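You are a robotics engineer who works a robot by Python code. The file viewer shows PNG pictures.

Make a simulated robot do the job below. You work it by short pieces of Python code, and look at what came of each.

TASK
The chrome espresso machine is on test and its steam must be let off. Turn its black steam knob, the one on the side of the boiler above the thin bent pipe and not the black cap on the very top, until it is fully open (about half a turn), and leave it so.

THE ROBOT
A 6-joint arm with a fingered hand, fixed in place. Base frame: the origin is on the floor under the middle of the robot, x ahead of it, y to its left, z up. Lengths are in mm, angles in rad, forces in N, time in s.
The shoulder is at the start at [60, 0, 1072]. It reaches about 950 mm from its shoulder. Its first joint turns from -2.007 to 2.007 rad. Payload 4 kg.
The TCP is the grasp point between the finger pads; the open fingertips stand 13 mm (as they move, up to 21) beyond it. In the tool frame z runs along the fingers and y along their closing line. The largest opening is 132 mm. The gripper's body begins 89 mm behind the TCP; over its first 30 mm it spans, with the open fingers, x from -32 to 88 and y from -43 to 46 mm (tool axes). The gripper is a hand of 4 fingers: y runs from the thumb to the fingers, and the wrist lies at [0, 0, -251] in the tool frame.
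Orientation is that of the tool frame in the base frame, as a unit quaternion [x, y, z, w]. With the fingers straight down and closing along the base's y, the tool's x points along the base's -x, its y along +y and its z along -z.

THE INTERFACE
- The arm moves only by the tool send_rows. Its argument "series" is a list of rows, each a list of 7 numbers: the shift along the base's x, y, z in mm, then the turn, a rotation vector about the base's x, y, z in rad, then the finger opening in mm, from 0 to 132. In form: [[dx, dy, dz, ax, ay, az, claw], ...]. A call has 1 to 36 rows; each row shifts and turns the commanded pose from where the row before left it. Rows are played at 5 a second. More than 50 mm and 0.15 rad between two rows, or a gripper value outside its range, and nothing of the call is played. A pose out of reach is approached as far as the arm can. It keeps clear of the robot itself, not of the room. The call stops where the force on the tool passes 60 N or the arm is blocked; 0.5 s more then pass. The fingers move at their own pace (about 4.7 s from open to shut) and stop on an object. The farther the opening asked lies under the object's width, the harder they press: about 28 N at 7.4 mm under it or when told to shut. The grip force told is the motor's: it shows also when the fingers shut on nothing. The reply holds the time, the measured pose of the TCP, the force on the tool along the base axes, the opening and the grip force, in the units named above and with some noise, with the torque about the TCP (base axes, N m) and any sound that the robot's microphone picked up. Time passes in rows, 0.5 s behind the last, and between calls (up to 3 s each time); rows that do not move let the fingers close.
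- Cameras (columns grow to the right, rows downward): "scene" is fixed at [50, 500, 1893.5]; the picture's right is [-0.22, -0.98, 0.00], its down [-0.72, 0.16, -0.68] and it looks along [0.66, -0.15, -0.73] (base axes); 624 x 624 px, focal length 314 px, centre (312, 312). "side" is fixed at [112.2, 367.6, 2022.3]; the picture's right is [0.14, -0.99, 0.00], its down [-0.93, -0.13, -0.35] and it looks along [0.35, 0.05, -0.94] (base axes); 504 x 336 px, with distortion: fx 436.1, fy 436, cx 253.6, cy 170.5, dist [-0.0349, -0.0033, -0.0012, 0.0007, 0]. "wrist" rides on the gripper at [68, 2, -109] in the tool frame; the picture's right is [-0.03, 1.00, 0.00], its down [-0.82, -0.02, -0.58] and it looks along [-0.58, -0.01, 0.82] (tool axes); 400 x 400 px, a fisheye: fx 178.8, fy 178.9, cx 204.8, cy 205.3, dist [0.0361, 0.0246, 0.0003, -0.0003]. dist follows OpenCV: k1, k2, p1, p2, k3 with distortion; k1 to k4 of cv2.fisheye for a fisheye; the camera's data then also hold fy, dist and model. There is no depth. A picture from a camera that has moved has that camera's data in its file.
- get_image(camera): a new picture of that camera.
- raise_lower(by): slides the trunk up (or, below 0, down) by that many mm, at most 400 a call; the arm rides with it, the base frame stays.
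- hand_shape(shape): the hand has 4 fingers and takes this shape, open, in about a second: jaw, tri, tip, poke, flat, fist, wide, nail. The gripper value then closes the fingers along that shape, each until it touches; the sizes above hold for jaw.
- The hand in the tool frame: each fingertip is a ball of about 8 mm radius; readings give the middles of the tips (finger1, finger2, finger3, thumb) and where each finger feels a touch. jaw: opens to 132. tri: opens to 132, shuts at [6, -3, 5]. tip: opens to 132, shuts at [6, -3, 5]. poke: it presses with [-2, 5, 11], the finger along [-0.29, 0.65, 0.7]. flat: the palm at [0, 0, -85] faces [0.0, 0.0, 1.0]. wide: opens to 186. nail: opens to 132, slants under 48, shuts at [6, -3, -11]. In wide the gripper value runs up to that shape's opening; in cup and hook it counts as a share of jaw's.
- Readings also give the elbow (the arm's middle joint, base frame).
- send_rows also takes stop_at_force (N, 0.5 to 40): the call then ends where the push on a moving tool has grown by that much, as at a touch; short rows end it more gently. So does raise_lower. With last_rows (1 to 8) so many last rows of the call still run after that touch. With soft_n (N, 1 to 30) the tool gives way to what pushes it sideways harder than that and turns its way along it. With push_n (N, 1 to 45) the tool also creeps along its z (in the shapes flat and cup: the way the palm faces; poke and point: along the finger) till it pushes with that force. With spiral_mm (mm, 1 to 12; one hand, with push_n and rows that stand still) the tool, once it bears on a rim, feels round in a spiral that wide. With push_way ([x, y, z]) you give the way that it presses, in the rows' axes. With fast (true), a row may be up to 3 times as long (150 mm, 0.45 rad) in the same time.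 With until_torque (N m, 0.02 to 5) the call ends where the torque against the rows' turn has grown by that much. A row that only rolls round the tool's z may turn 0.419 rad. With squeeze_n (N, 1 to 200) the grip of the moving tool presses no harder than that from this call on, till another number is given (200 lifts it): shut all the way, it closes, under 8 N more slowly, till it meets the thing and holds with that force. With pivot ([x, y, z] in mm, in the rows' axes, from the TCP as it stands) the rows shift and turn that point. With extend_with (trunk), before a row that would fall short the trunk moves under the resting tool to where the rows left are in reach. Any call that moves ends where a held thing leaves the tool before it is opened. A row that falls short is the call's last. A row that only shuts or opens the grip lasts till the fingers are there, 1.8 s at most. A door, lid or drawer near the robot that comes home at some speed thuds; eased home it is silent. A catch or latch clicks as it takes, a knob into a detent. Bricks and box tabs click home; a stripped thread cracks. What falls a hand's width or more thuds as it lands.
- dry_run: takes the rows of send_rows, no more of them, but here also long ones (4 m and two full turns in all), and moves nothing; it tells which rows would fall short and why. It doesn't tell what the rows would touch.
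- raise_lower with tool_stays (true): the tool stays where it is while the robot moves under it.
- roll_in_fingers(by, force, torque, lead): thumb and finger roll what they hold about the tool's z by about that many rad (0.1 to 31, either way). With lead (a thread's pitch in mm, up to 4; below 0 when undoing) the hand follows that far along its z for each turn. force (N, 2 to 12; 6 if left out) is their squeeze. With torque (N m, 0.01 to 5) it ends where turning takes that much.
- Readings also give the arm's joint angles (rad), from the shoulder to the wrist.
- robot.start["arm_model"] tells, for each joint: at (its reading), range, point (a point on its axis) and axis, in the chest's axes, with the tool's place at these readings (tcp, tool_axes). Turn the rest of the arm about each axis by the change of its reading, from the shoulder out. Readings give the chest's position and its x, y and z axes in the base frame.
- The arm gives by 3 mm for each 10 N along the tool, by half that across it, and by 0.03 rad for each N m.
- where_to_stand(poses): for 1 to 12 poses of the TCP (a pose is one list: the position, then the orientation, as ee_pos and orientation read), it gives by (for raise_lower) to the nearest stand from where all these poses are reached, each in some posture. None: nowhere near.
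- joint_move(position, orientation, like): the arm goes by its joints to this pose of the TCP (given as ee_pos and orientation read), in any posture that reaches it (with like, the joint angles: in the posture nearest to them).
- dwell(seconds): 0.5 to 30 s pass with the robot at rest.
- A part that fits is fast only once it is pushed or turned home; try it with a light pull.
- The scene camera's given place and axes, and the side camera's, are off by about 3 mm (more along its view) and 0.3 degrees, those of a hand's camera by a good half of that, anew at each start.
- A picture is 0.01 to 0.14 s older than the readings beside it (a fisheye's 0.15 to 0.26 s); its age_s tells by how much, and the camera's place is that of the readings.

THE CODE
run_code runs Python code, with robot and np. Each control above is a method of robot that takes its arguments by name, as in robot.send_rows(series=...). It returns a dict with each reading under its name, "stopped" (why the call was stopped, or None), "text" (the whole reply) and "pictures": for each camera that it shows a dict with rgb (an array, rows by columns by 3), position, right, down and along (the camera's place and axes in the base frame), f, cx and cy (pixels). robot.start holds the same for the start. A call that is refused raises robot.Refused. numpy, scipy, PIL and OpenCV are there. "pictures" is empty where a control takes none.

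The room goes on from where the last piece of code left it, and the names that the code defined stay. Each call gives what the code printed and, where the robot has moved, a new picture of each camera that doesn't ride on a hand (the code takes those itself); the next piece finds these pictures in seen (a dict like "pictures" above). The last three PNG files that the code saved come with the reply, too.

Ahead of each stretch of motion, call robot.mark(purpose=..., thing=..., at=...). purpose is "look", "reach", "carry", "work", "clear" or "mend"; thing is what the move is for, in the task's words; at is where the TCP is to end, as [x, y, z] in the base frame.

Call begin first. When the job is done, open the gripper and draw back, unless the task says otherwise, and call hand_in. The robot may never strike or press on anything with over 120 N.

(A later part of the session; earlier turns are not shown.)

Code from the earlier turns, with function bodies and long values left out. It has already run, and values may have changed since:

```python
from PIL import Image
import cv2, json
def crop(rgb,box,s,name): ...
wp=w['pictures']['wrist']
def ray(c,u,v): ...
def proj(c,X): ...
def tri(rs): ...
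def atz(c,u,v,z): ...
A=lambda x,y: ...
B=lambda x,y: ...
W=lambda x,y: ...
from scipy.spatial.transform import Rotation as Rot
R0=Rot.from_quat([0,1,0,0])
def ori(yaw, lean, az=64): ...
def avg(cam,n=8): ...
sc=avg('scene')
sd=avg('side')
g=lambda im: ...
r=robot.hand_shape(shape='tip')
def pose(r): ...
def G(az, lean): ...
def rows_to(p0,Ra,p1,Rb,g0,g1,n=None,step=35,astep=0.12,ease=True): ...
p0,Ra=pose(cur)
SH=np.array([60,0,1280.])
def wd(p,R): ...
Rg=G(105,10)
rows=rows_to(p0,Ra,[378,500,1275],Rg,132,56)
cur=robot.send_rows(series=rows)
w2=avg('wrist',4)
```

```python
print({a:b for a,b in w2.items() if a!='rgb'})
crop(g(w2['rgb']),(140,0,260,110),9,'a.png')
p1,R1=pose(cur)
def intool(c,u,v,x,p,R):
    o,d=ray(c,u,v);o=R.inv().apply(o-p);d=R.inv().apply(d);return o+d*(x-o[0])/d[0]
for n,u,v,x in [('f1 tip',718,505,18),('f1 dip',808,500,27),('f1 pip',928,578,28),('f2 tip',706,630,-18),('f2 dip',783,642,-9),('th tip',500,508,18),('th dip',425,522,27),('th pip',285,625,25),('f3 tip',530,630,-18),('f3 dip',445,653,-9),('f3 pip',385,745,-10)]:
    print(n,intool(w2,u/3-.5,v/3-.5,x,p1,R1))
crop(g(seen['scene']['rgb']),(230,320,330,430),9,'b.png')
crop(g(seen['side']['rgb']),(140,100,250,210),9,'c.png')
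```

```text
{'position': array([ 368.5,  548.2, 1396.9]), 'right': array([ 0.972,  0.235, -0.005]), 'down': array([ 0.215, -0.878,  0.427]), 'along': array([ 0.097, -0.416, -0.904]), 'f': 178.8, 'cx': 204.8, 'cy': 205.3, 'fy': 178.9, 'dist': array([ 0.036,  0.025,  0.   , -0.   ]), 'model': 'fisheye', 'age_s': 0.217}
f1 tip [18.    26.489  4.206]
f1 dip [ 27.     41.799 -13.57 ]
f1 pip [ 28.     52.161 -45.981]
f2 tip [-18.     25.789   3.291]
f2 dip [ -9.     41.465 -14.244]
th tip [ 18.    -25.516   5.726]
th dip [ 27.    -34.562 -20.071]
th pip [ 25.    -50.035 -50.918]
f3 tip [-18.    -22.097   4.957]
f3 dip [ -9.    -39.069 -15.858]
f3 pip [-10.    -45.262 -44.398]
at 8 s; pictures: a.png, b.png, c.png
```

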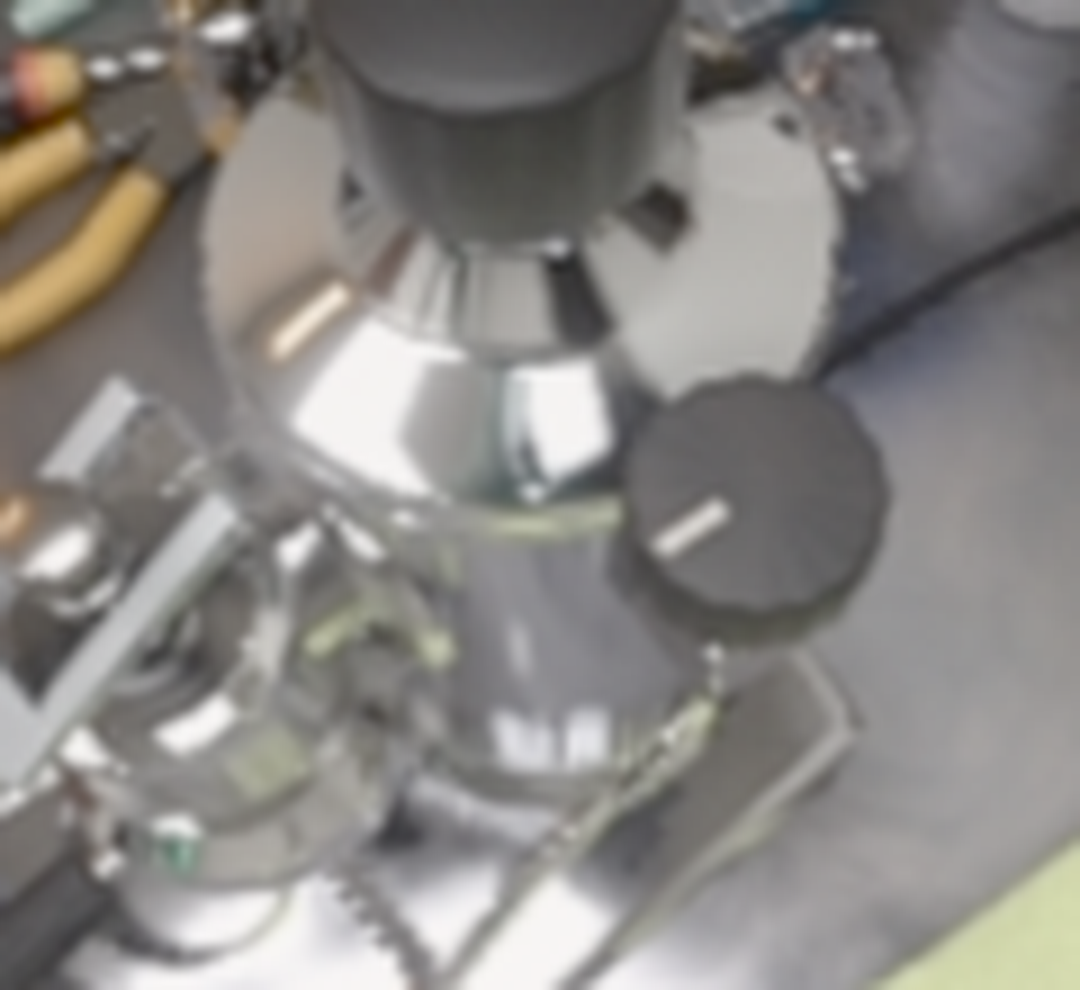

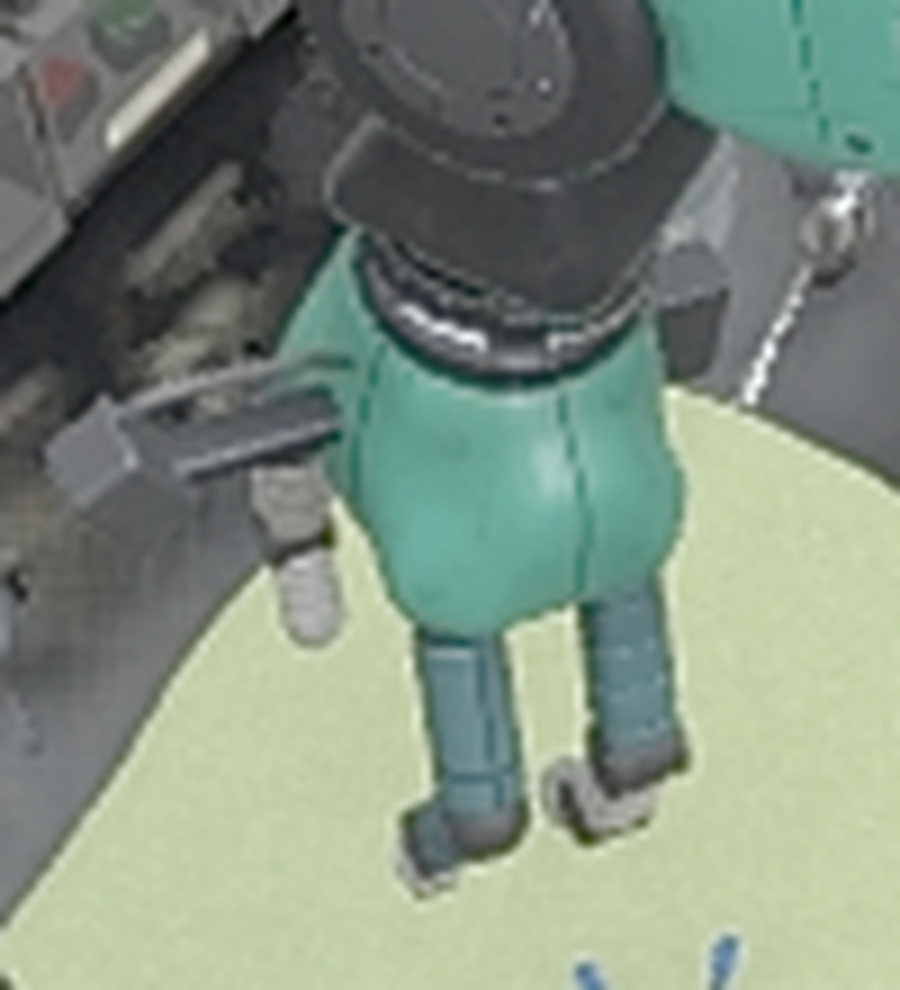

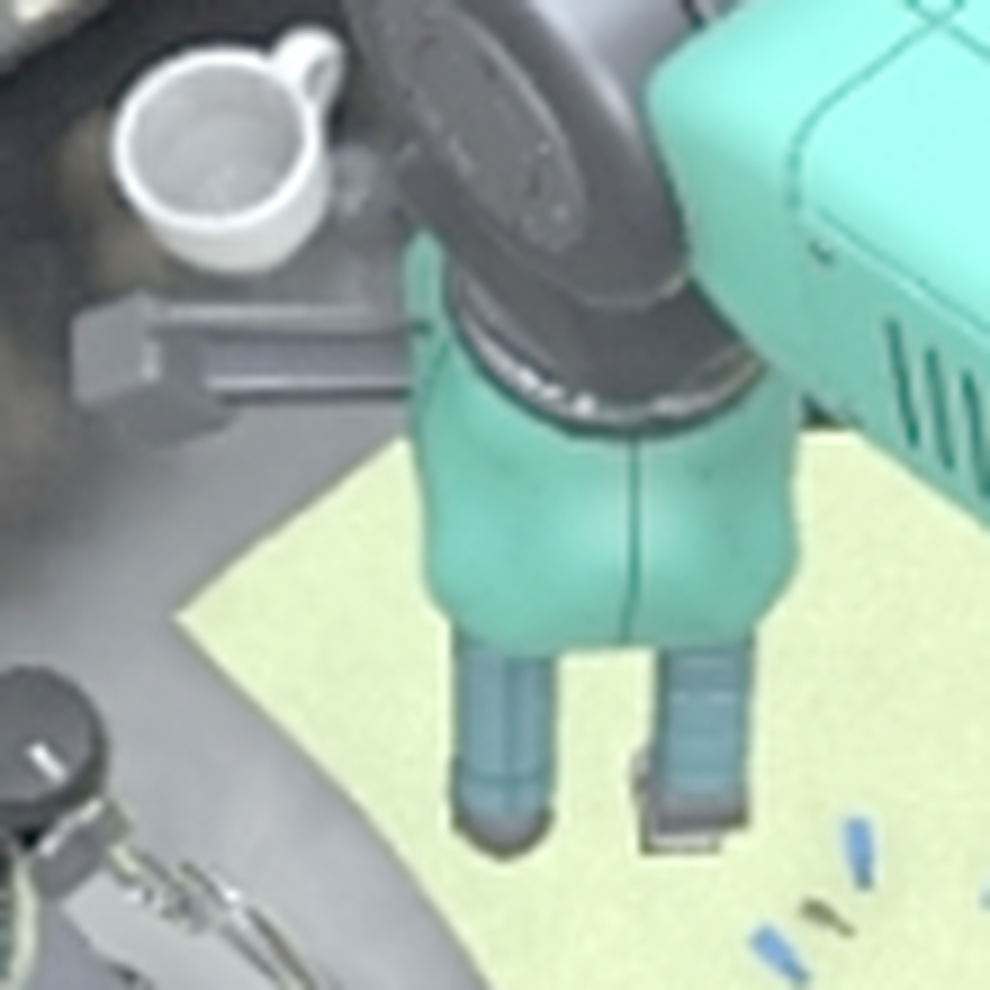

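```python
from scipy.optimize import least_squares
A2=lambda pts:[(180+x/14-.5,415+y/14-.5) for x,y in pts]
B2=lambda pts:[(95+x/12-.5,165+y/12-.5) for x,y in pts]
W2=lambda pts:[(140+x/9-.5,y/9-.5) for x,y in pts]
def fitc(obs,x0):
    def f(x):
        return [np.linalg.norm(atz(c,u,v,x[2])[:2]-x[:2])-x[3] for c,pts in obs for u,v in pts]
    s=least_squares(f,x0);return s.x,np.round(np.std(s.fun),2)
print('mark',tri([ray(sc,*A2([(671,278)])[0]),ray(sd,*B2([(601,236)])[0]),ray(w2,*W2([(690,530)])[0])]))
print('mark sc-w',tri([ray(sc,*A2([(671,278)])[0]),ray(w2,*W2([(690,530)])[0])]))
print('mark sd-w',tri([ray(sd,*B2([(601,236)])[0]),ray(w2,*W2([(690,530)])[0])]))
knob=[(sc,A2([(516,270),(545,195),(630,152),(700,180),(722,240),(690,325),(600,360),(535,330)])),(sd,B2([(474,205),(500,138),(575,107),(645,135),(668,200),(640,265),(570,293),(500,270)])),(w2,W2([(622,490),(655,410),(755,373),(850,410),(888,495),(850,578),(760,610),(660,580)]))]
print('knob',fitc(knob,[367,629,1190,16]))
cap=[(sc,A2([(140,545),(190,430),(310,372),(390,420),(412,500),(360,600),(250,650),(170,620)])),(sd,B2([(80,350),(115,265),(205,227),(290,260),(322,340),(285,425),(195,462),(110,430)])),(w2,W2([(320,10),(390,85),(500,112),(600,80),(675,10)]))]
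print('cap',fitc(cap,[327,677,1218,20]))
dome=[(sc,A2([(450,362),(600,420),(690,590),(660,720),(90,740),(130,580),(350,965)])),(sd,B2([(370,212),(470,245),(585,440),(540,560),(300,712),(150,660),(55,460)])),(w2,W2([(205,240),(240,400),(380,510),(530,525),(840,240),(800,110),(270,100),(820,360)]))]
print('dome',fitc(dome,[327,677,1160,42]))
```

```text
mark (array([ 361.348,  623.74 , 1192.656]), [0.3, 0.2, 0.5])
mark sc-w (array([ 361.373,  623.81 , 1192.828]), [0.4, 0.4])
mark sd-w (array([ 361.43 ,  623.997, 1192.311]), [0.4, 0.4])
knob (array([ 367.676,  631.558, 1190.323,   16.437]), np.float64(0.67))
cap (array([ 326.685,  676.468, 1219.711,   19.652]), np.float64(0.74))
dome (array([ 326.813,  675.744, 1155.484,   45.318]), np.float64(0.8))
at 8 s; pictures: none, as the robot has not moved
```

```python
def overlay(c,ptsets,box,s,name,gam=True):
    im=Image.fromarray((g(c['rgb']) if gam else c['rgb']).astype(np.uint8)).crop(box);im=np.array(im.resize((im.width*s,im.height*s),Image.LANCZOS))
    for pts,col in ptsets:
        for u,v in proj(c,pts):
            cv2.circle(im,(int(round((u+.5-box[0])*s)),int(round((v+.5-box[1])*s))),2,col,-1)
    Image.fromarray(im).save(name)
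def circ(x,y,z,r,n=36):
    t=np.linspace(0,2*np.pi,n,endpoint=False);return np.stack([x+r*np.cos(t),y+r*np.sin(t),z+0*t],1)
def ball(c,X,r=8):
    d=X-c['position'];d/=np.linalg.norm(d);a=np.cross(d,[1,0,0]);a/=np.linalg.norm(a);b=np.cross(d,a)
    t=np.linspace(0,2*np.pi,20,endpoint=False);return X+r*(np.outer(np.cos(t),a)+np.outer(np.sin(t),b))
wi=robot.get_image(camera='wrist');print(wi['text'],wi['taken'])
w2b=wi['pictures']['wrist']
T=p1+R1.apply(cur['fingertips'])
sets=[(ball(w2b,t),(255,0,0)) for t in T]+[(circ(367.3,631,1192,16.2),(0,255,0)),(circ(367.3,631,1177,16.2),(255,255,0)),(circ(326.7,676.3,1220,19.7),(0,255,0)),(circ(326.7,676.3,1188,18),(255,255,0)),(circ(326.7,676.3,1170,23),(255,0,255)),(circ(326.7,676.3,1155,45),(0,255,255))]
overlay(w2b,sets,(70,0,340,270),4,'a.png')
overlay(sc,sets[4:],(180,415,250,485),14,'b.png')
overlay(sd,sets[4:],(95,165,175,245),12,'c.png')
```

```text
taken
at 8 s; pictures: a.png, b.png, c.png
```

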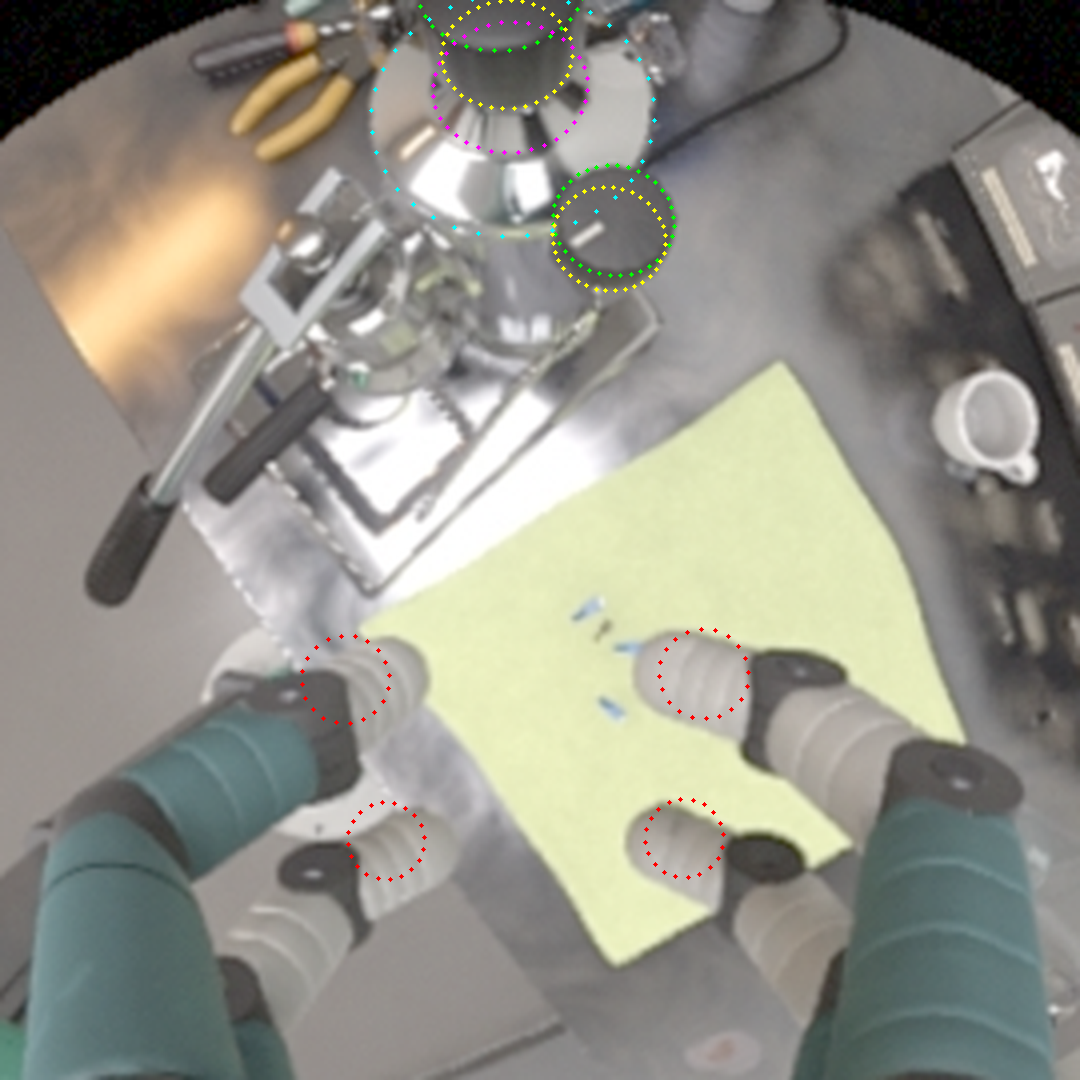

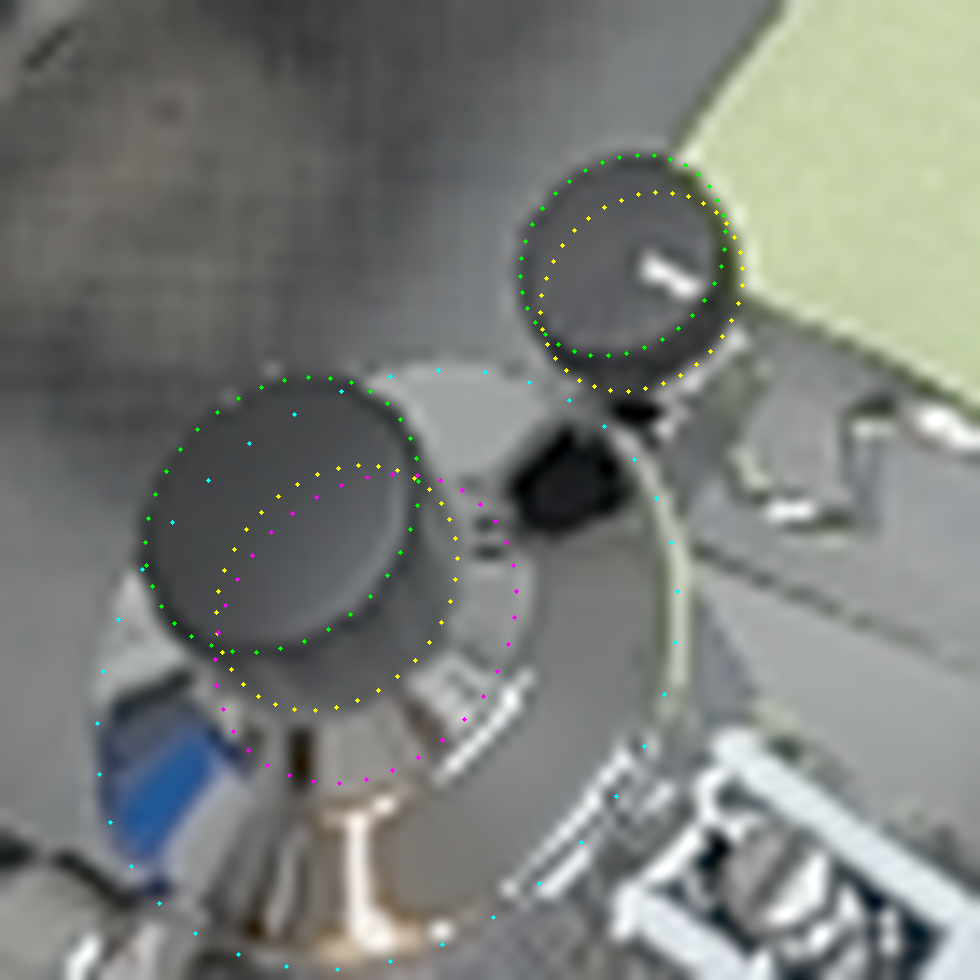

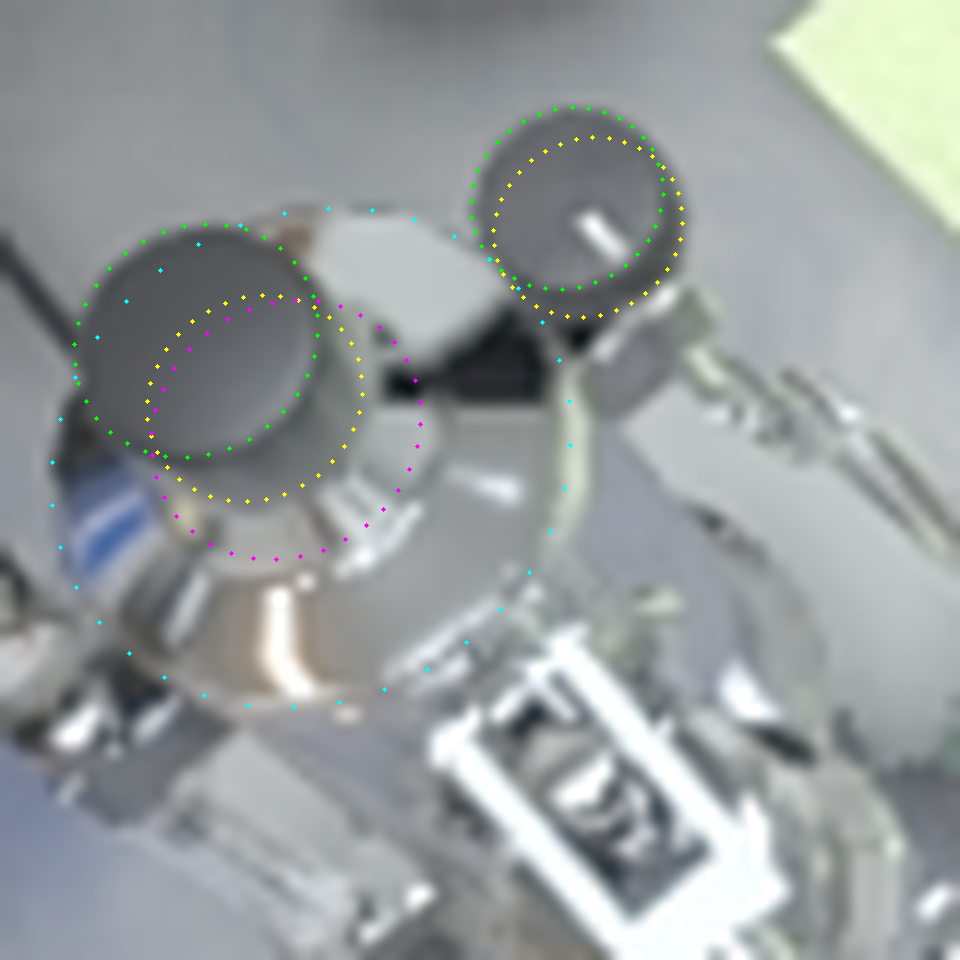

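```python
K=np.array([367.3,631,1184.5]);CAP=np.array([326.7,676.3])
def H(psi,al,be):
    # tool x toward azimuth psi; closing line tilted by be; lean al about the closing line
    ps=np.radians(psi);xa=np.array([np.cos(ps),np.sin(ps),0]);ya=np.array([np.sin(ps),-np.cos(ps),0])
    return Rot.from_rotvec(-xa*np.radians(be))*Rot.from_rotvec(ya*np.radians(al))*Rot.from_euler('z',psi-180,degrees=True)*R0
PIN=np.array([18,0,5.])
def tcp(R,k=None): return (K if k is None else k)-R.apply(PIN)
def fingers(t):
    out=[]
    for x,s,dip,pip in [(18,1,(14,-14),(52,-46)),(-18,1,(14,-14),(52,-46)),(-18,-1,(14,-15),(50,-46)),(18,-1,(10,-20),(51,-51))]:
        a=np.array([x,s*t,5,8.]);b=np.array([x,s*(t+dip[0]),dip[1],10]);c=np.array([x,s*(pip[0]+(t-26.5)*.4),pip[1],12]);d=np.array([x,s*35,-90,12])
        out.append(np.vstack([np.linspace(a,b,8),np.linspace(b,c,10),np.linspace(c,d,8)]))
    return out
prof=np.array([(0,1221),(19.7,1220),(18,1188),(16,1186),(25,1168),(46,1156),(46,1000)])
PP=np.vstack([np.linspace(a,b,40) for a,b in zip(prof[:-1],prof[1:])])
def clear(p,R,t):
    res=[]
    for f in fingers(t):
        X=p+R.apply(f[:,:3]);q=np.stack([np.linalg.norm(X[:,:2]-CAP,axis=1),X[:,2]],1)
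        res.append((np.linalg.norm(q[:,None]-PP[None],axis=2).min(1)-f[:,3]).min())
    return np.round(res,1)
SH=np.array([60,-1.8,1279.])
print(H(154,0,8).as_matrix())
alf=lambda psi:5-(psi-80)*0.11
for psi in range(70,201,10):
    R=H(psi,alf(psi),8.5);p=tcp(R)
    print(psi,p,round(wd(p,R),1),clear(p,R,24),clear(p,R,31))
```

```text
[[-0.899  0.434  0.061]
 [ 0.438  0.89   0.125]
 [ 0.     0.139 -0.99 ]]
70 [ 360.572  613.837 1187.525] 673.7 [40.6 54.  25.   2.7] [46.3 59.3 22.3  2.4]
80 [ 363.614  612.999 1187.875] 673.3 [39.3 55.8 30.3 10.4] [44.7 60.7 28.1 10.4]
90 [ 366.744  612.702 1188.223] 674.0 [37.8 57.  35.3 14.8] [42.7 61.4 33.8 13. ]
100 [ 369.865  612.948 1188.57 ] 675.4 [36.  57.5 40.  16.8] [40.4 61.4 39.2 15.6]
110 [ 372.884  613.728 1188.915] 677.3 [34.  57.3 44.2 18.9] [37.8 60.7 44.1 18.2]
120 [ 375.71   615.011 1189.258] 679.3 [31.9 56.5 47.9 20.9] [35.  59.3 48.4 20.9]
130 [ 378.258  616.755 1189.6  ] 681.2 [29.8 55.1 50.9 23.1] [32.3 57.3 52.1 24. ]
140 [ 380.454  618.901 1189.94 ] 682.9 [27.8 53.1 53.3 25.5] [29.7 54.7 55.1 27.2]
150 [ 382.235  621.38  1190.278] 684.0 [25.8 50.6 55.  27.9] [27.2 51.6 57.4 30.5]
160 [ 383.553  624.112 1190.614] 684.7 [22.  47.6 56.1 30.3] [23.2 48.2 59.  33.6]
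170 [ 384.374  627.011 1190.948] 684.7 [14.7 44.4 56.4 32.4] [15.2 44.5 59.9 36.3]
180 [ 384.679  629.987 1191.279] 684.3 [ 7.5 41.  56.1 34.2] [ 7.1 40.7 60.  38.7]
190 [ 384.466  632.948 1191.608] 683.5 [ 0.9 35.3 55.2 35.8] [-0.6 34.6 59.4 40.7]
200 [ 383.751  635.806 1191.934] 682.6 [-4.2 27.1 53.6 36.9] [-7.5 25.9 58.1 42.1]
at 8 s; pictures: none, as the robot has not moved
```

```python
BE=8.0
Rs=H(78,alf(78),BE);pg=tcp(Rs);pre=pg+Rs.apply([0,0,-32])
print(pg,pre,wd(pre,Rs),clear(pre,Rs,32))
cmd_p=np.array([378,500,1275.]);cmd_R=Rg
rows=rows_to(cmd_p,cmd_R,pre,Rs,66,66,step=25,astep=0.1)
print(robot.dry_run(series=rows)['text'])
robot.mark(purpose='reach',thing='black steam knob',at=list(map(float,pg)))
cur=robot.send_rows(series=rows);print(cur['text'])
cmd_p,cmd_R=pre.copy(),Rs
w3=avg('wrist',4);p3,R3=pose(cur)
T=p3+R3.apply(cur['fingertips'])
model=sets[4:]
overlay(w3,[(ball(w3,t),(255,0,0)) for t in T]+model,(100,30,300,240),5,'a.png')
```

```text
[ 363.024  613.118 1187.809] [ 358.08   611.192 1219.366] 678.242572013967 [58.  78.5 46.8 11.9]
every row is in reach
fingertips at the last pose, as now bent (base frame): [[396.0, 623.0, 1221.0], [389.0, 587.0, 1218.0], [323.0, 602.0, 1209.0], [329.0, 637.0, 1212.0]]
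time: 9.8
ee_pos: [359.2, 611.8, 1219.4]
orientation: [0.774, 0.628, 0.08, 0.024]
contact_force: [0.1, 0.1, 0.4]
torque: [0.02, 0.01, -0.01]
grip_width: 65.6
finger_force: 0.0
shape: tip
fingertips: [[18.3, 40.6, 5.3], [-17.5, 41.3, 5.0], [-18.3, -41.1, 5.4], [18.8, -41.4, 5.1]]
joint angles: [-1.157, 0.997, 0.0, 0.668, -0.115, 1.356, 1.381]
elbow: [200.8, 319.8, 1459.9]
joints allow a turn about the tool's z of: [1.571, -4.363]
trunk travel left (down, up): [-987.0, 3.0]
chest position: [0.2, -1.3, 1279.0]
chest axes: [[1.0, 0.0, -0.0001], [0.0, 1.0, -0.0003], [0.0001, 0.0003, 1.0]]
at 10 s; pictures: scene, side, a.png
```

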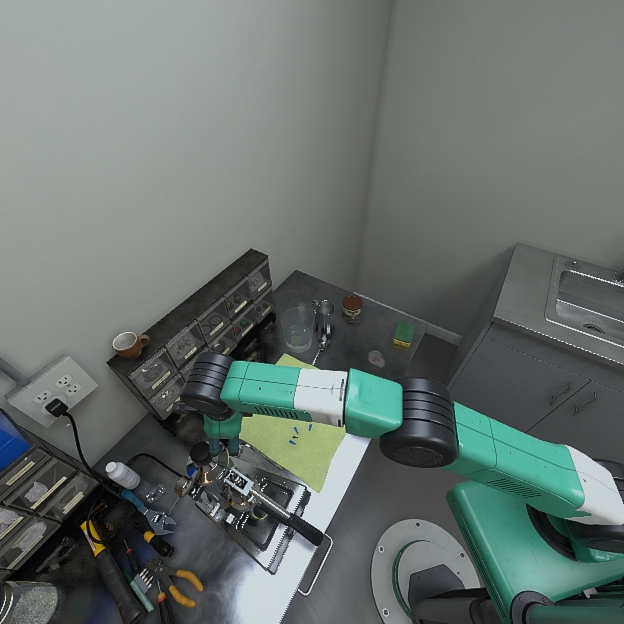

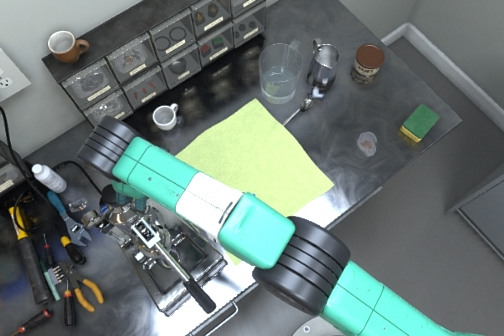

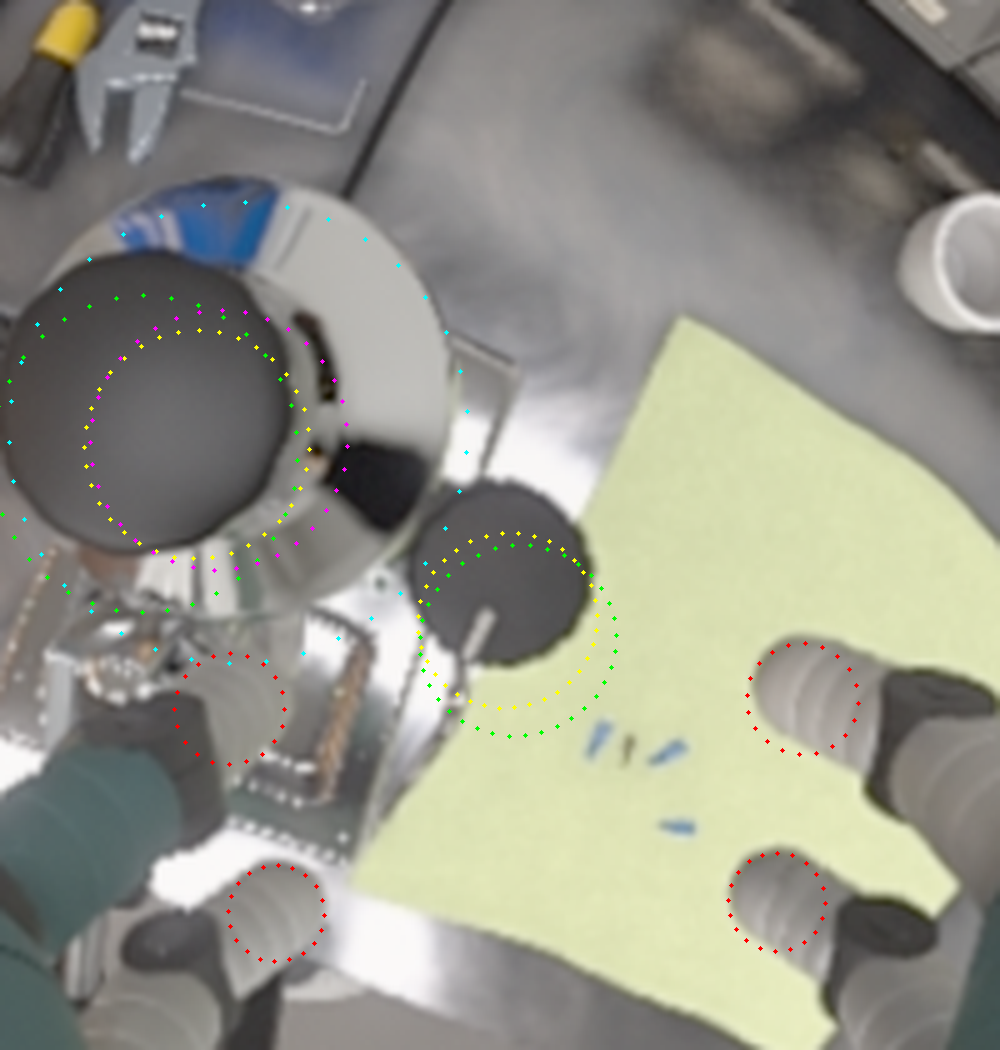

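```python
w3b=avg('wrist',4)
print({a:b for a,b in w3.items() if a!='rgb'});print({a:b for a,b in w3b.items() if a!='rgb'})
print(np.abs(w3['rgb']-w3b['rgb']).mean())
def edge(c,u0,v0,r0,angs,dr=5):
    # outer edge of a dark disc along radial lines
    from scipy.ndimage import map_coordinates,gaussian_filter1d
    im=np.asarray(c['rgb'],float).mean(2);pts=[]
    for a in np.radians(angs):
        rr=np.arange(r0-dr,r0+dr,.1);pr=map_coordinates(im,[v0+rr*np.sin(a),u0+rr*np.cos(a)],order=3)
        d=gaussian_filter1d(pr,4,order=1);i=np.argmax(d);pts.append((u0+rr[i]*np.cos(a),v0+rr[i]*np.sin(a)))
    return pts
k3=edge(w3b,100+500/5-.5,30+572/5-.5,18.5,np.arange(0,360,15),3)
c3=edge(w3b,100+145/5-.5,30+400/5-.5,30,np.arange(0,360,15),4)
m3=(100+478/5-.5,30+634/5-.5)
print('mark',tri([ray(w2,*W2([(690,530)])[0]),ray(w3b,*m3)]))
print('knob w3 only',fitc([(w3b,k3),knob[2]],[367,633,1185,16]))
print('knob all',fitc([(w3b,k3)]+knob,[367,633,1185,16]))
print('cap',fitc([(w3b,c3),cap[2]],[327,677,1218,20]))
print('cap all',fitc([(w3b,c3)]+cap,[327,677,1218,20]))
print('cloth',tri([ray(w2,795/3-.5,270/3-.5),ray(w3b,100+683/5-.5,30+313/5-.5),B(537,50),W(692,312)]))
print('cloth2',tri([ray(w2,478/3-.5,470/3-.5),ray(w3b,100+350/5-.5,30+888/5-.5),B(1000,632),W(605,162),A(955,497)]))
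crop(g(w3b['rgb']),(80,50,260,200),6,'a.png')
```

```text
{'position': array([ 358.6,  671.5, 1334.1]), 'right': array([ 0.963, -0.233,  0.134]), 'down': array([-0.269, -0.829,  0.49 ]), 'along': array([-0.003, -0.508, -0.861]), 'f': 178.8, 'cx': 204.8, 'cy': 205.3, 'fy': 178.9, 'dist': array([ 0.036,  0.025,  0.   , -0.   ]), 'model': 'fisheye', 'age_s': 0.231}
{'position': array([ 358.6,  671.5, 1334.1]), 'right': array([ 0.963, -0.233,  0.134]), 'down': array([-0.269, -0.829,  0.49 ]), 'along': array([-0.003, -0.508, -0.861]), 'f': 178.8, 'cx': 204.8, 'cy': 205.3, 'fy': 178.9, 'dist': array([ 0.036,  0.025,  0.   , -0.   ]), 'model': 'fisheye', 'age_s': 0.231}
3.6965322916666667
mark (array([ 361.254,  630.273, 1176.593]), [0.3, 0.3])
knob w3 only (array([ 368.01 ,  639.017, 1173.801,   17.218]), np.float64(0.58))
knob all (array([ 369.594,  637.625, 1176.13 ,   17.147]), np.float64(2.39))
cap (array([ 326.003,  683.508, 1211.003,   20.712]), np.float64(0.6))
cap all (array([ 327.436,  681.082, 1214.274,   20.157]), np.float64(1.92))
cloth (array([497.702, 687.147, 899.536]), [2.5, 1.5, 4.2, 3.1])
cloth2 (array([263.095, 436.601, 905.087]), [3.7, 5.8, 5.6, 4.5, 6.3])
at 10 s; pictures: a.png
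```

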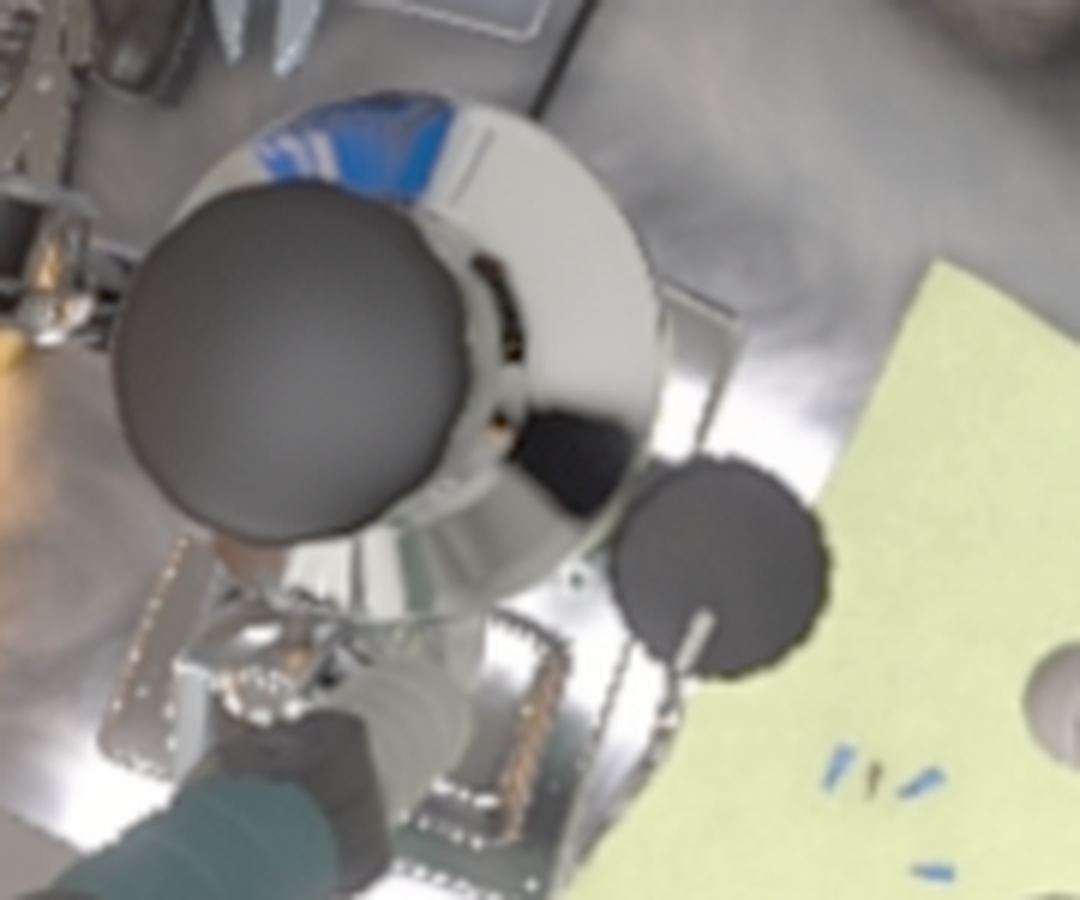

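```python
def blob(c,u,v,fn,r=4):
    im=np.asarray(c['rgb'],float);u0,v0=int(round(u)),int(round(v))
    pa=fn(im[v0-r:v0+r+1,u0-r:u0+r+1]);pa=np.clip(pa-(np.median(pa)+0.35*(pa.max()-np.median(pa))),0,None)
    yy,xx=np.mgrid[v0-r:v0+r+1,u0-r:u0+r+1];return float((pa*xx).sum()/pa.sum()),float((pa*yy).sum()/pa.sum())
blue=lambda p:p[...,2]-p[...,0]
cams=[sc,sd,wp,w2b,w3b]
W3=lambda x,y:(80+x/6-.5,50+y/6-.5)
a6=lambda x,y:(160+x/6-.5,410+y/6-.5);b6=lambda x,y:(70+x/6-.5,160+y/6-.5)
obs={
'mark':{0:A2([(671,278)])[0],1:B2([(601,236)])[0],3:W2([(690,530)])[0],4:W3(694,640)},
'c1':{1:B2([(770,42)])[0],2:(692/2-.5,312/2-.5),3:(70+782/4-.5,360/4-.5),4:W3(938,256)},
'c2':{0:a6(955,499),2:(605/2-.5,160/2-.5),3:(70+356/4-.5,626/4-.5)},
'b1':{0:blob(sc,*a6(795,195),blue),1:blob(sd,*b6(938,277),blue),2:blob(wp,308,130,blue,3),3:blob(w2b,70+588/4,608/4,blue,5),4:blob(w3b,*W3(840,765),blue,5)},
'b3':{0:blob(sc,*a6(903,103),blue),1:blob(sd,252,197,blue),2:blob(wp,290,138,blue),3:blob(w2b,70+611/4,708/4,blue,5),4:blob(w3b,100+678/5,30+826/5,blue,5)},
'b2':{0:blob(sc,*a6(816,120),blue),1:blob(sd,*b6(993,207),blue),2:blob(wp,302,139,blue,3),4:blob(w3b,*W3(922,782),blue,5)},
}
names=list(obs)
def adj(c,t,rv):
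    c=dict(c);R=Rot.from_rotvec(rv);c['position']=np.array(c['position'])+t
    for k in('right','down','along'):c[k]=R.apply(np.array(c[k]))
    return c
def mk(x):
    out=[]
    for i,c in enumerate(cams):
        t,rv=x[6*i:6*i+3].copy(),x[6*i+3:6*i+6].copy()
        if i>=2:
            M=np.stack([c['right'],c['down'],c['along']],1);t+=M@x[30:33];rv+=M@x[33:36]
        out.append(adj(c,t,rv))
    return out
sig=np.array(([4]*3+[.005]*3)*2+([.6]*3+[.003]*3)*3+[1.5]*3+[.003]*3)
def res(x):
    cs=mk(x);r=list(x[:36]/sig)
    for j,n in enumerate(names):
        for i,uv in obs[n].items(): r+=list((proj(cs[i],x[36+3*j:39+3*j])[0]-uv)/(.7 if n[0]=='c' else .3))
    return r
x0=np.concatenate([np.zeros(36)]+[tri([ray(cams[i],*uv) for i,uv in obs[n].items()])[0] for n in names])
s=least_squares(res,x0,x_scale=np.concatenate([sig,np.ones(len(x0)-36)]))
print(s.cost,s.x[:36].reshape(6,6));print(names,s.x[36:].reshape(-1,3))
print('sd',np.sqrt(np.diag(np.linalg.inv(s.jac.T@s.jac)))[36:39])
cs=mk(s.x);zt=s.x[38]
low=[p for p,a in zip(k3,np.arange(0,360,15)) if a<=180 and not 100<a<130]
print(fitc([(cs[4],low),(cs[3],knob[2][1]),(cs[0],knob[0][1]),(cs[1],knob[1][1])],[367,633,1185,16]))
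print(fitc([(cs[4],c3),(cs[3],cap[2][1]),(cs[0],cap[0][1]),(cs[1],cap[1][1])],[327,677,1218,20]))
```

```text
4.681107650575421 [[-1.889  1.31  -1.406  0.003  0.004 -0.001]
 [-2.38   0.511  0.004  0.001  0.001 -0.   ]
 [ 0.042 -0.027 -0.019 -0.    -0.001 -0.   ]
 [ 0.173  0.078 -0.042  0.     0.001 -0.001]
 [-0.119 -0.092  0.093 -0.001 -0.001  0.002]
 [ 0.502  0.801  0.187 -0.001  0.     0.   ]]
['mark', 'c1', 'c2', 'b1', 'b3', 'b2'] [[ 361.95   629.208 1177.638]
 [ 497.355  686.624  901.221]
 [ 258.97   437.435  904.958]
 [ 415.474  485.818  903.324]
 [ 449.889  419.615  903.711]
 [ 451.328  466.493  903.417]]
sd [1.225 1.227 1.99 ]
(array([ 368.68 ,  637.427, 1174.9  ,   17.014]), np.float64(0.48))
(array([ 325.82 ,  682.18 , 1209.729,   20.519]), np.float64(0.94))
at 10 s; pictures: none, as the robot has not moved
```

```python
K=np.array([368.5,637.3,1168.]);CAP=np.array([325.8,682.2])
prof=np.array([(0,1212),(20.5,1210),(18.7,1175),(16.5,1173),(26,1155),(48,1142),(48,1000)])
PP=np.vstack([np.linspace(a,b,40) for a,b in zip(prof[:-1],prof[1:])])
for n,u,v,x in [('f1 dip',938,692,27),('f2 dip',888,925,-9),('th dip',125,722,27),('f3 dip',168,940,-9)]:
    print(n,intool(w3b,100+u/5-.5,30+v/5-.5,x,p3,R3))
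BE=8.5
for psi in range(70,195,8):
    R=H(psi,alf(psi),BE);p=tcp(R)
    print(psi,p,round(wd(p,R),1),clear(p,R,25),clear(p,R,31))
Rs=H(82,alf(82),BE);pg=tcp(Rs)
for t in np.linspace(0,1,6):
    print(t,clear(cmd_p+(pg-cmd_p)*t,H(78+4*t,alf(80),BE),41),clear(cmd_p+(pg-cmd_p)*t,H(78+4*t,alf(80),BE),32))
```

```text
f1 dip [ 27.     53.063 -11.375]
f2 dip [ -9.     53.147 -12.55 ]
th dip [ 27.    -47.429 -15.506]
f3 dip [ -9.    -51.76  -13.071]
70 [ 361.772  620.137 1171.025] 676.3 [39.3 52.5 21.3  0.8] [44.3 57.2 18.9  0.8]
78 [ 364.195  619.424 1171.305] 675.8 [38.3 54.1 25.7  7.5] [43.1 58.5 23.7  6.7]
86 [ 366.687  619.055 1171.584] 676.1 [37.1 55.2 30.  10.6] [41.6 59.3 28.4  8.6]
94 [ 369.199  619.035 1171.862] 677.0 [35.7 55.9 34.2 12.2] [39.9 59.7 33.  10.7]
102 [ 371.68   619.362 1172.139] 678.2 [34.1 56.2 38.  13.9] [37.9 59.6 37.3 12.9]
110 [ 374.084  620.028 1172.415] 679.7 [32.4 56.  41.6 15.7] [35.8 59.  41.4 15.1]
118 [ 376.364  621.016 1172.69 ] 681.3 [30.6 55.4 44.7 17.4] [33.6 58.  45.  17.2]
126 [ 378.477  622.306 1172.964] 682.9 [28.8 54.4 47.5 19.2] [31.3 56.6 48.2 19.6]
134 [ 380.382  623.869 1173.236] 684.3 [27.  52.9 49.9 21.2] [29.1 54.8 51.1 22.2]
142 [ 382.045  625.673 1173.508] 685.5 [25.3 51.2 51.8 23.3] [27.  52.6 53.4 25. ]
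150 [ 383.435  627.68  1173.778] 686.4 [23.6 49.  53.3 25.4] [24.9 50.  55.3 27.7]
158 [ 384.529  629.849 1174.047] 687.0 [21.8 46.6 54.4 27.5] [22.7 47.3 56.8 30.3]
166 [ 385.307  632.137 1174.314] 687.2 [18.3 44.  55.  29.4] [19.  44.3 57.8 32.7]
174 [ 385.758  634.497 1174.58 ] 687.0 [12.1 41.2 55.1 31.2] [12.3 41.2 58.2 34.8]
182 [ 385.877  636.883 1174.845] 686.6 [ 6.  38.4 54.8 32.8] [ 5.7 38.1 58.3 36.8]
190 [ 385.666  639.248 1175.108] 685.9 [ 0.3 35.  54.1 34.1] [-0.8 34.6 57.8 38.4]
0.0 [70.4 90.9 51.7 16.3] [62.5 84.4 52.3 18.2]
0.2 [69.2 89.4 50.5 14.7] [61.3 83.4 50.4 15.8]
0.4 [69.2 82.6 46.7 13.8] [61.3 76.8 48.6 13.9]
0.6000000000000001 [63.1 76.4 38.3 13.1] [56.8 70.3 40.2 12.6]
0.8 [56.4 70.9 30.5 12.4] [49.6 64.5 32.5 11.8]
1.0 [50.6 66.3 23.7  4.8] [43.2 59.6 25.7  7.3]
at 10 s; pictures: none, as the robot has not moved
```

```python
PS0=84
Rs=H(PS0,alf(PS0),BE);pg=tcp(Rs)
rows=rows_to(cmd_p,cmd_R,pg,Rs,50,50,n=7)
robot.mark(purpose='reach',thing='black steam knob',at=list(map(float,pg)))
cur=robot.send_rows(series=rows,stop_at_force=6);print(cur['text'],pg)
cmd_p,cmd_R=pg.copy(),Rs
def look(name='a.png'):
    w=avg('wrist',4);p,R=pose(cur)
    T=p+R.apply(cur['fingertips']);print('tips',T-K)
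    overlay(w,[(ball(w,t),(255,0,0)) for t in T]+[(circ(K[0],K[1],K[2]+8,17),(0,255,0)),(circ(K[0],K[1],K[2]-8,17),(255,255,0)),(circ(*CAP,1210,20.5),(0,255,0))],(100,60,300,260),5,name)
    return w
w4=look()
```

```text
time: 12.1
ee_pos: [366.4, 619.2, 1174.3]
orientation: [0.74, 0.667, 0.08, 0.024]
contact_force: [-1.0, -1.6, 3.4]
torque: [0.06, 0.11, 0.09]
grip_width: 49.0
finger_force: 0.0
shape: tip
fingertips: [[18.0, 32.3, 5.4], [-18.1, 32.3, 5.7], [-17.8, -32.2, 4.9], [17.9, -32.3, 5.3]]
touch: [-, -, -, [23.2, -35.8, 14.6]]
joint angles: [-1.15, 1.054, 0.0, 0.696, -0.115, 1.267, 1.283]
elbow: [205.4, 328.9, 1438.1]
joints allow a turn about the tool's z of: [1.571, -4.189]
trunk travel left (down, up): [-987.0, 3.0]
chest position: [-1.2, -0.3, 1278.8]
chest axes: [[1.0, 0.0, 0.0002], [0.0, 1.0, 0.0005], [-0.0002, -0.0005, 1.0]] [ 366.061  619.115 1171.514]
tips [[ 32.236  -3.375   7.128]
 [ 28.781 -39.148   3.712]
 [-34.768 -31.903  -4.653]
 [-31.345   3.534  -1.976]]
at 12 s; pictures: scene, side, a.png
```

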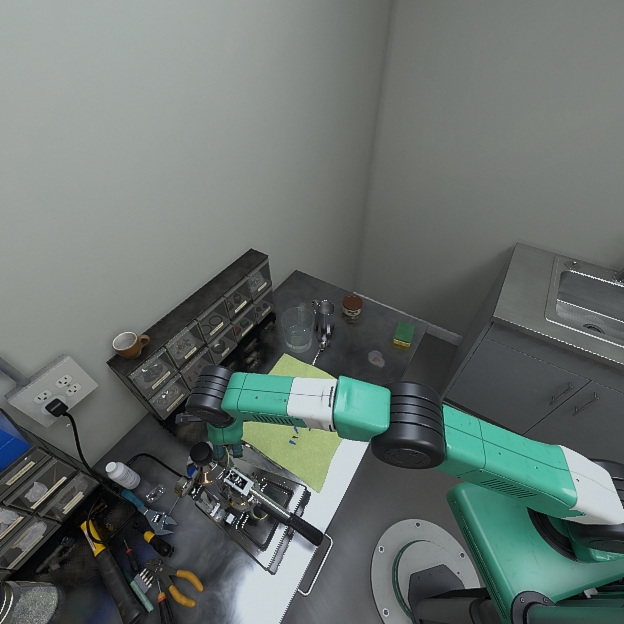

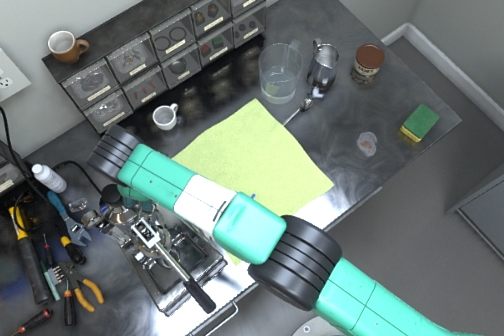

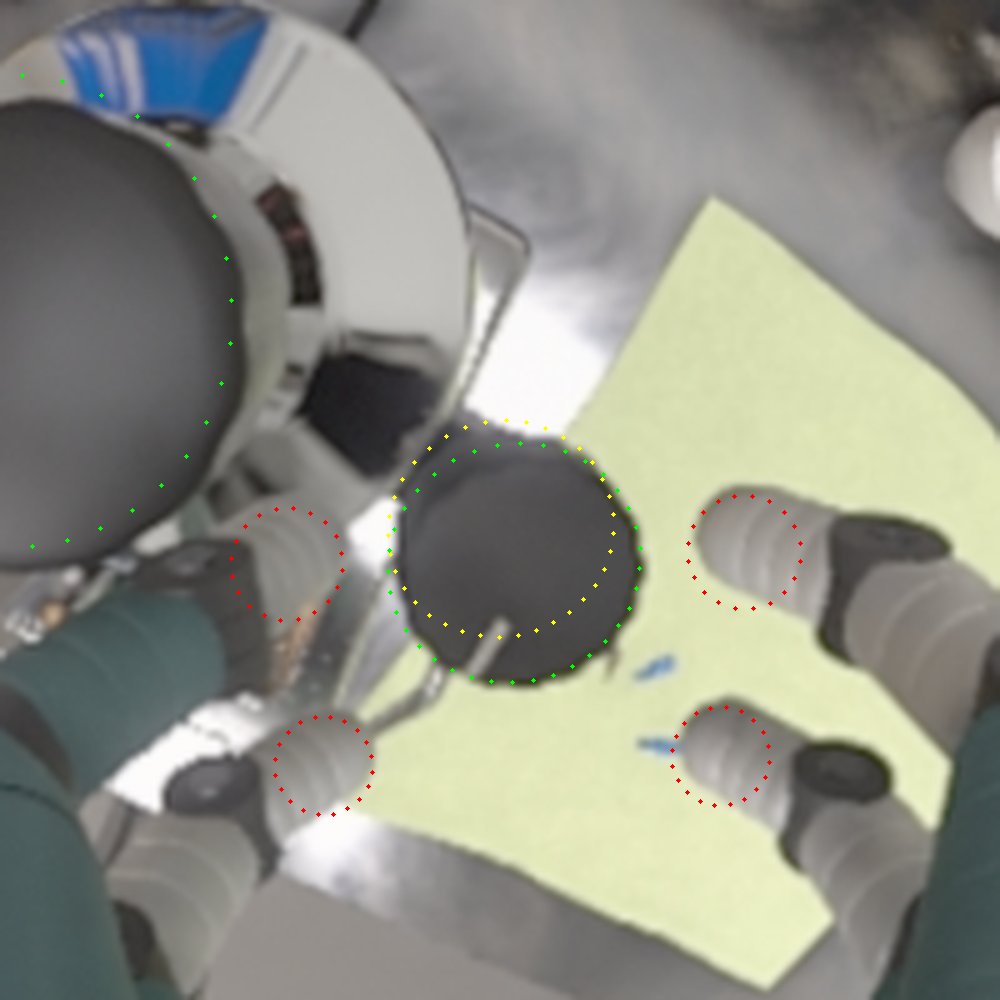

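```python
w4b=avg('wrist',8);p4,R4=pose(cur)
print(p4+R4.apply(cur['touch'][3]) if cur.get('touch') else None)
g2=lambda im:(np.clip(im/255,0,1)**0.4*255)
crop(g2(w4b['rgb']),(160,125,250,215),11,'a.png')
crop(g2(w2b['rgb']),(195,30,255,90),16,'b.png')
crop(g2(w4b['rgb']),(40,30,240,230),5,'c.png')
print({a:b for a,b in w4b.items() if a!='rgb'})
```

```text
[ 335.625  647.131 1156.814]
{'position': array([ 359.8,  679.5, 1287.7]), 'right': array([ 0.981, -0.134,  0.14 ]), 'down': array([-0.186, -0.848,  0.497]), 'along': array([ 0.052, -0.513, -0.857]), 'f': 178.8, 'cx': 204.8, 'cy': 205.3, 'fy': 178.9, 'dist': array([ 0.036,  0.025,  0.   , -0.   ]), 'model': 'fisheye', 'age_s': 0.21}
at 12 s; pictures: a.png, b.png, c.png
```

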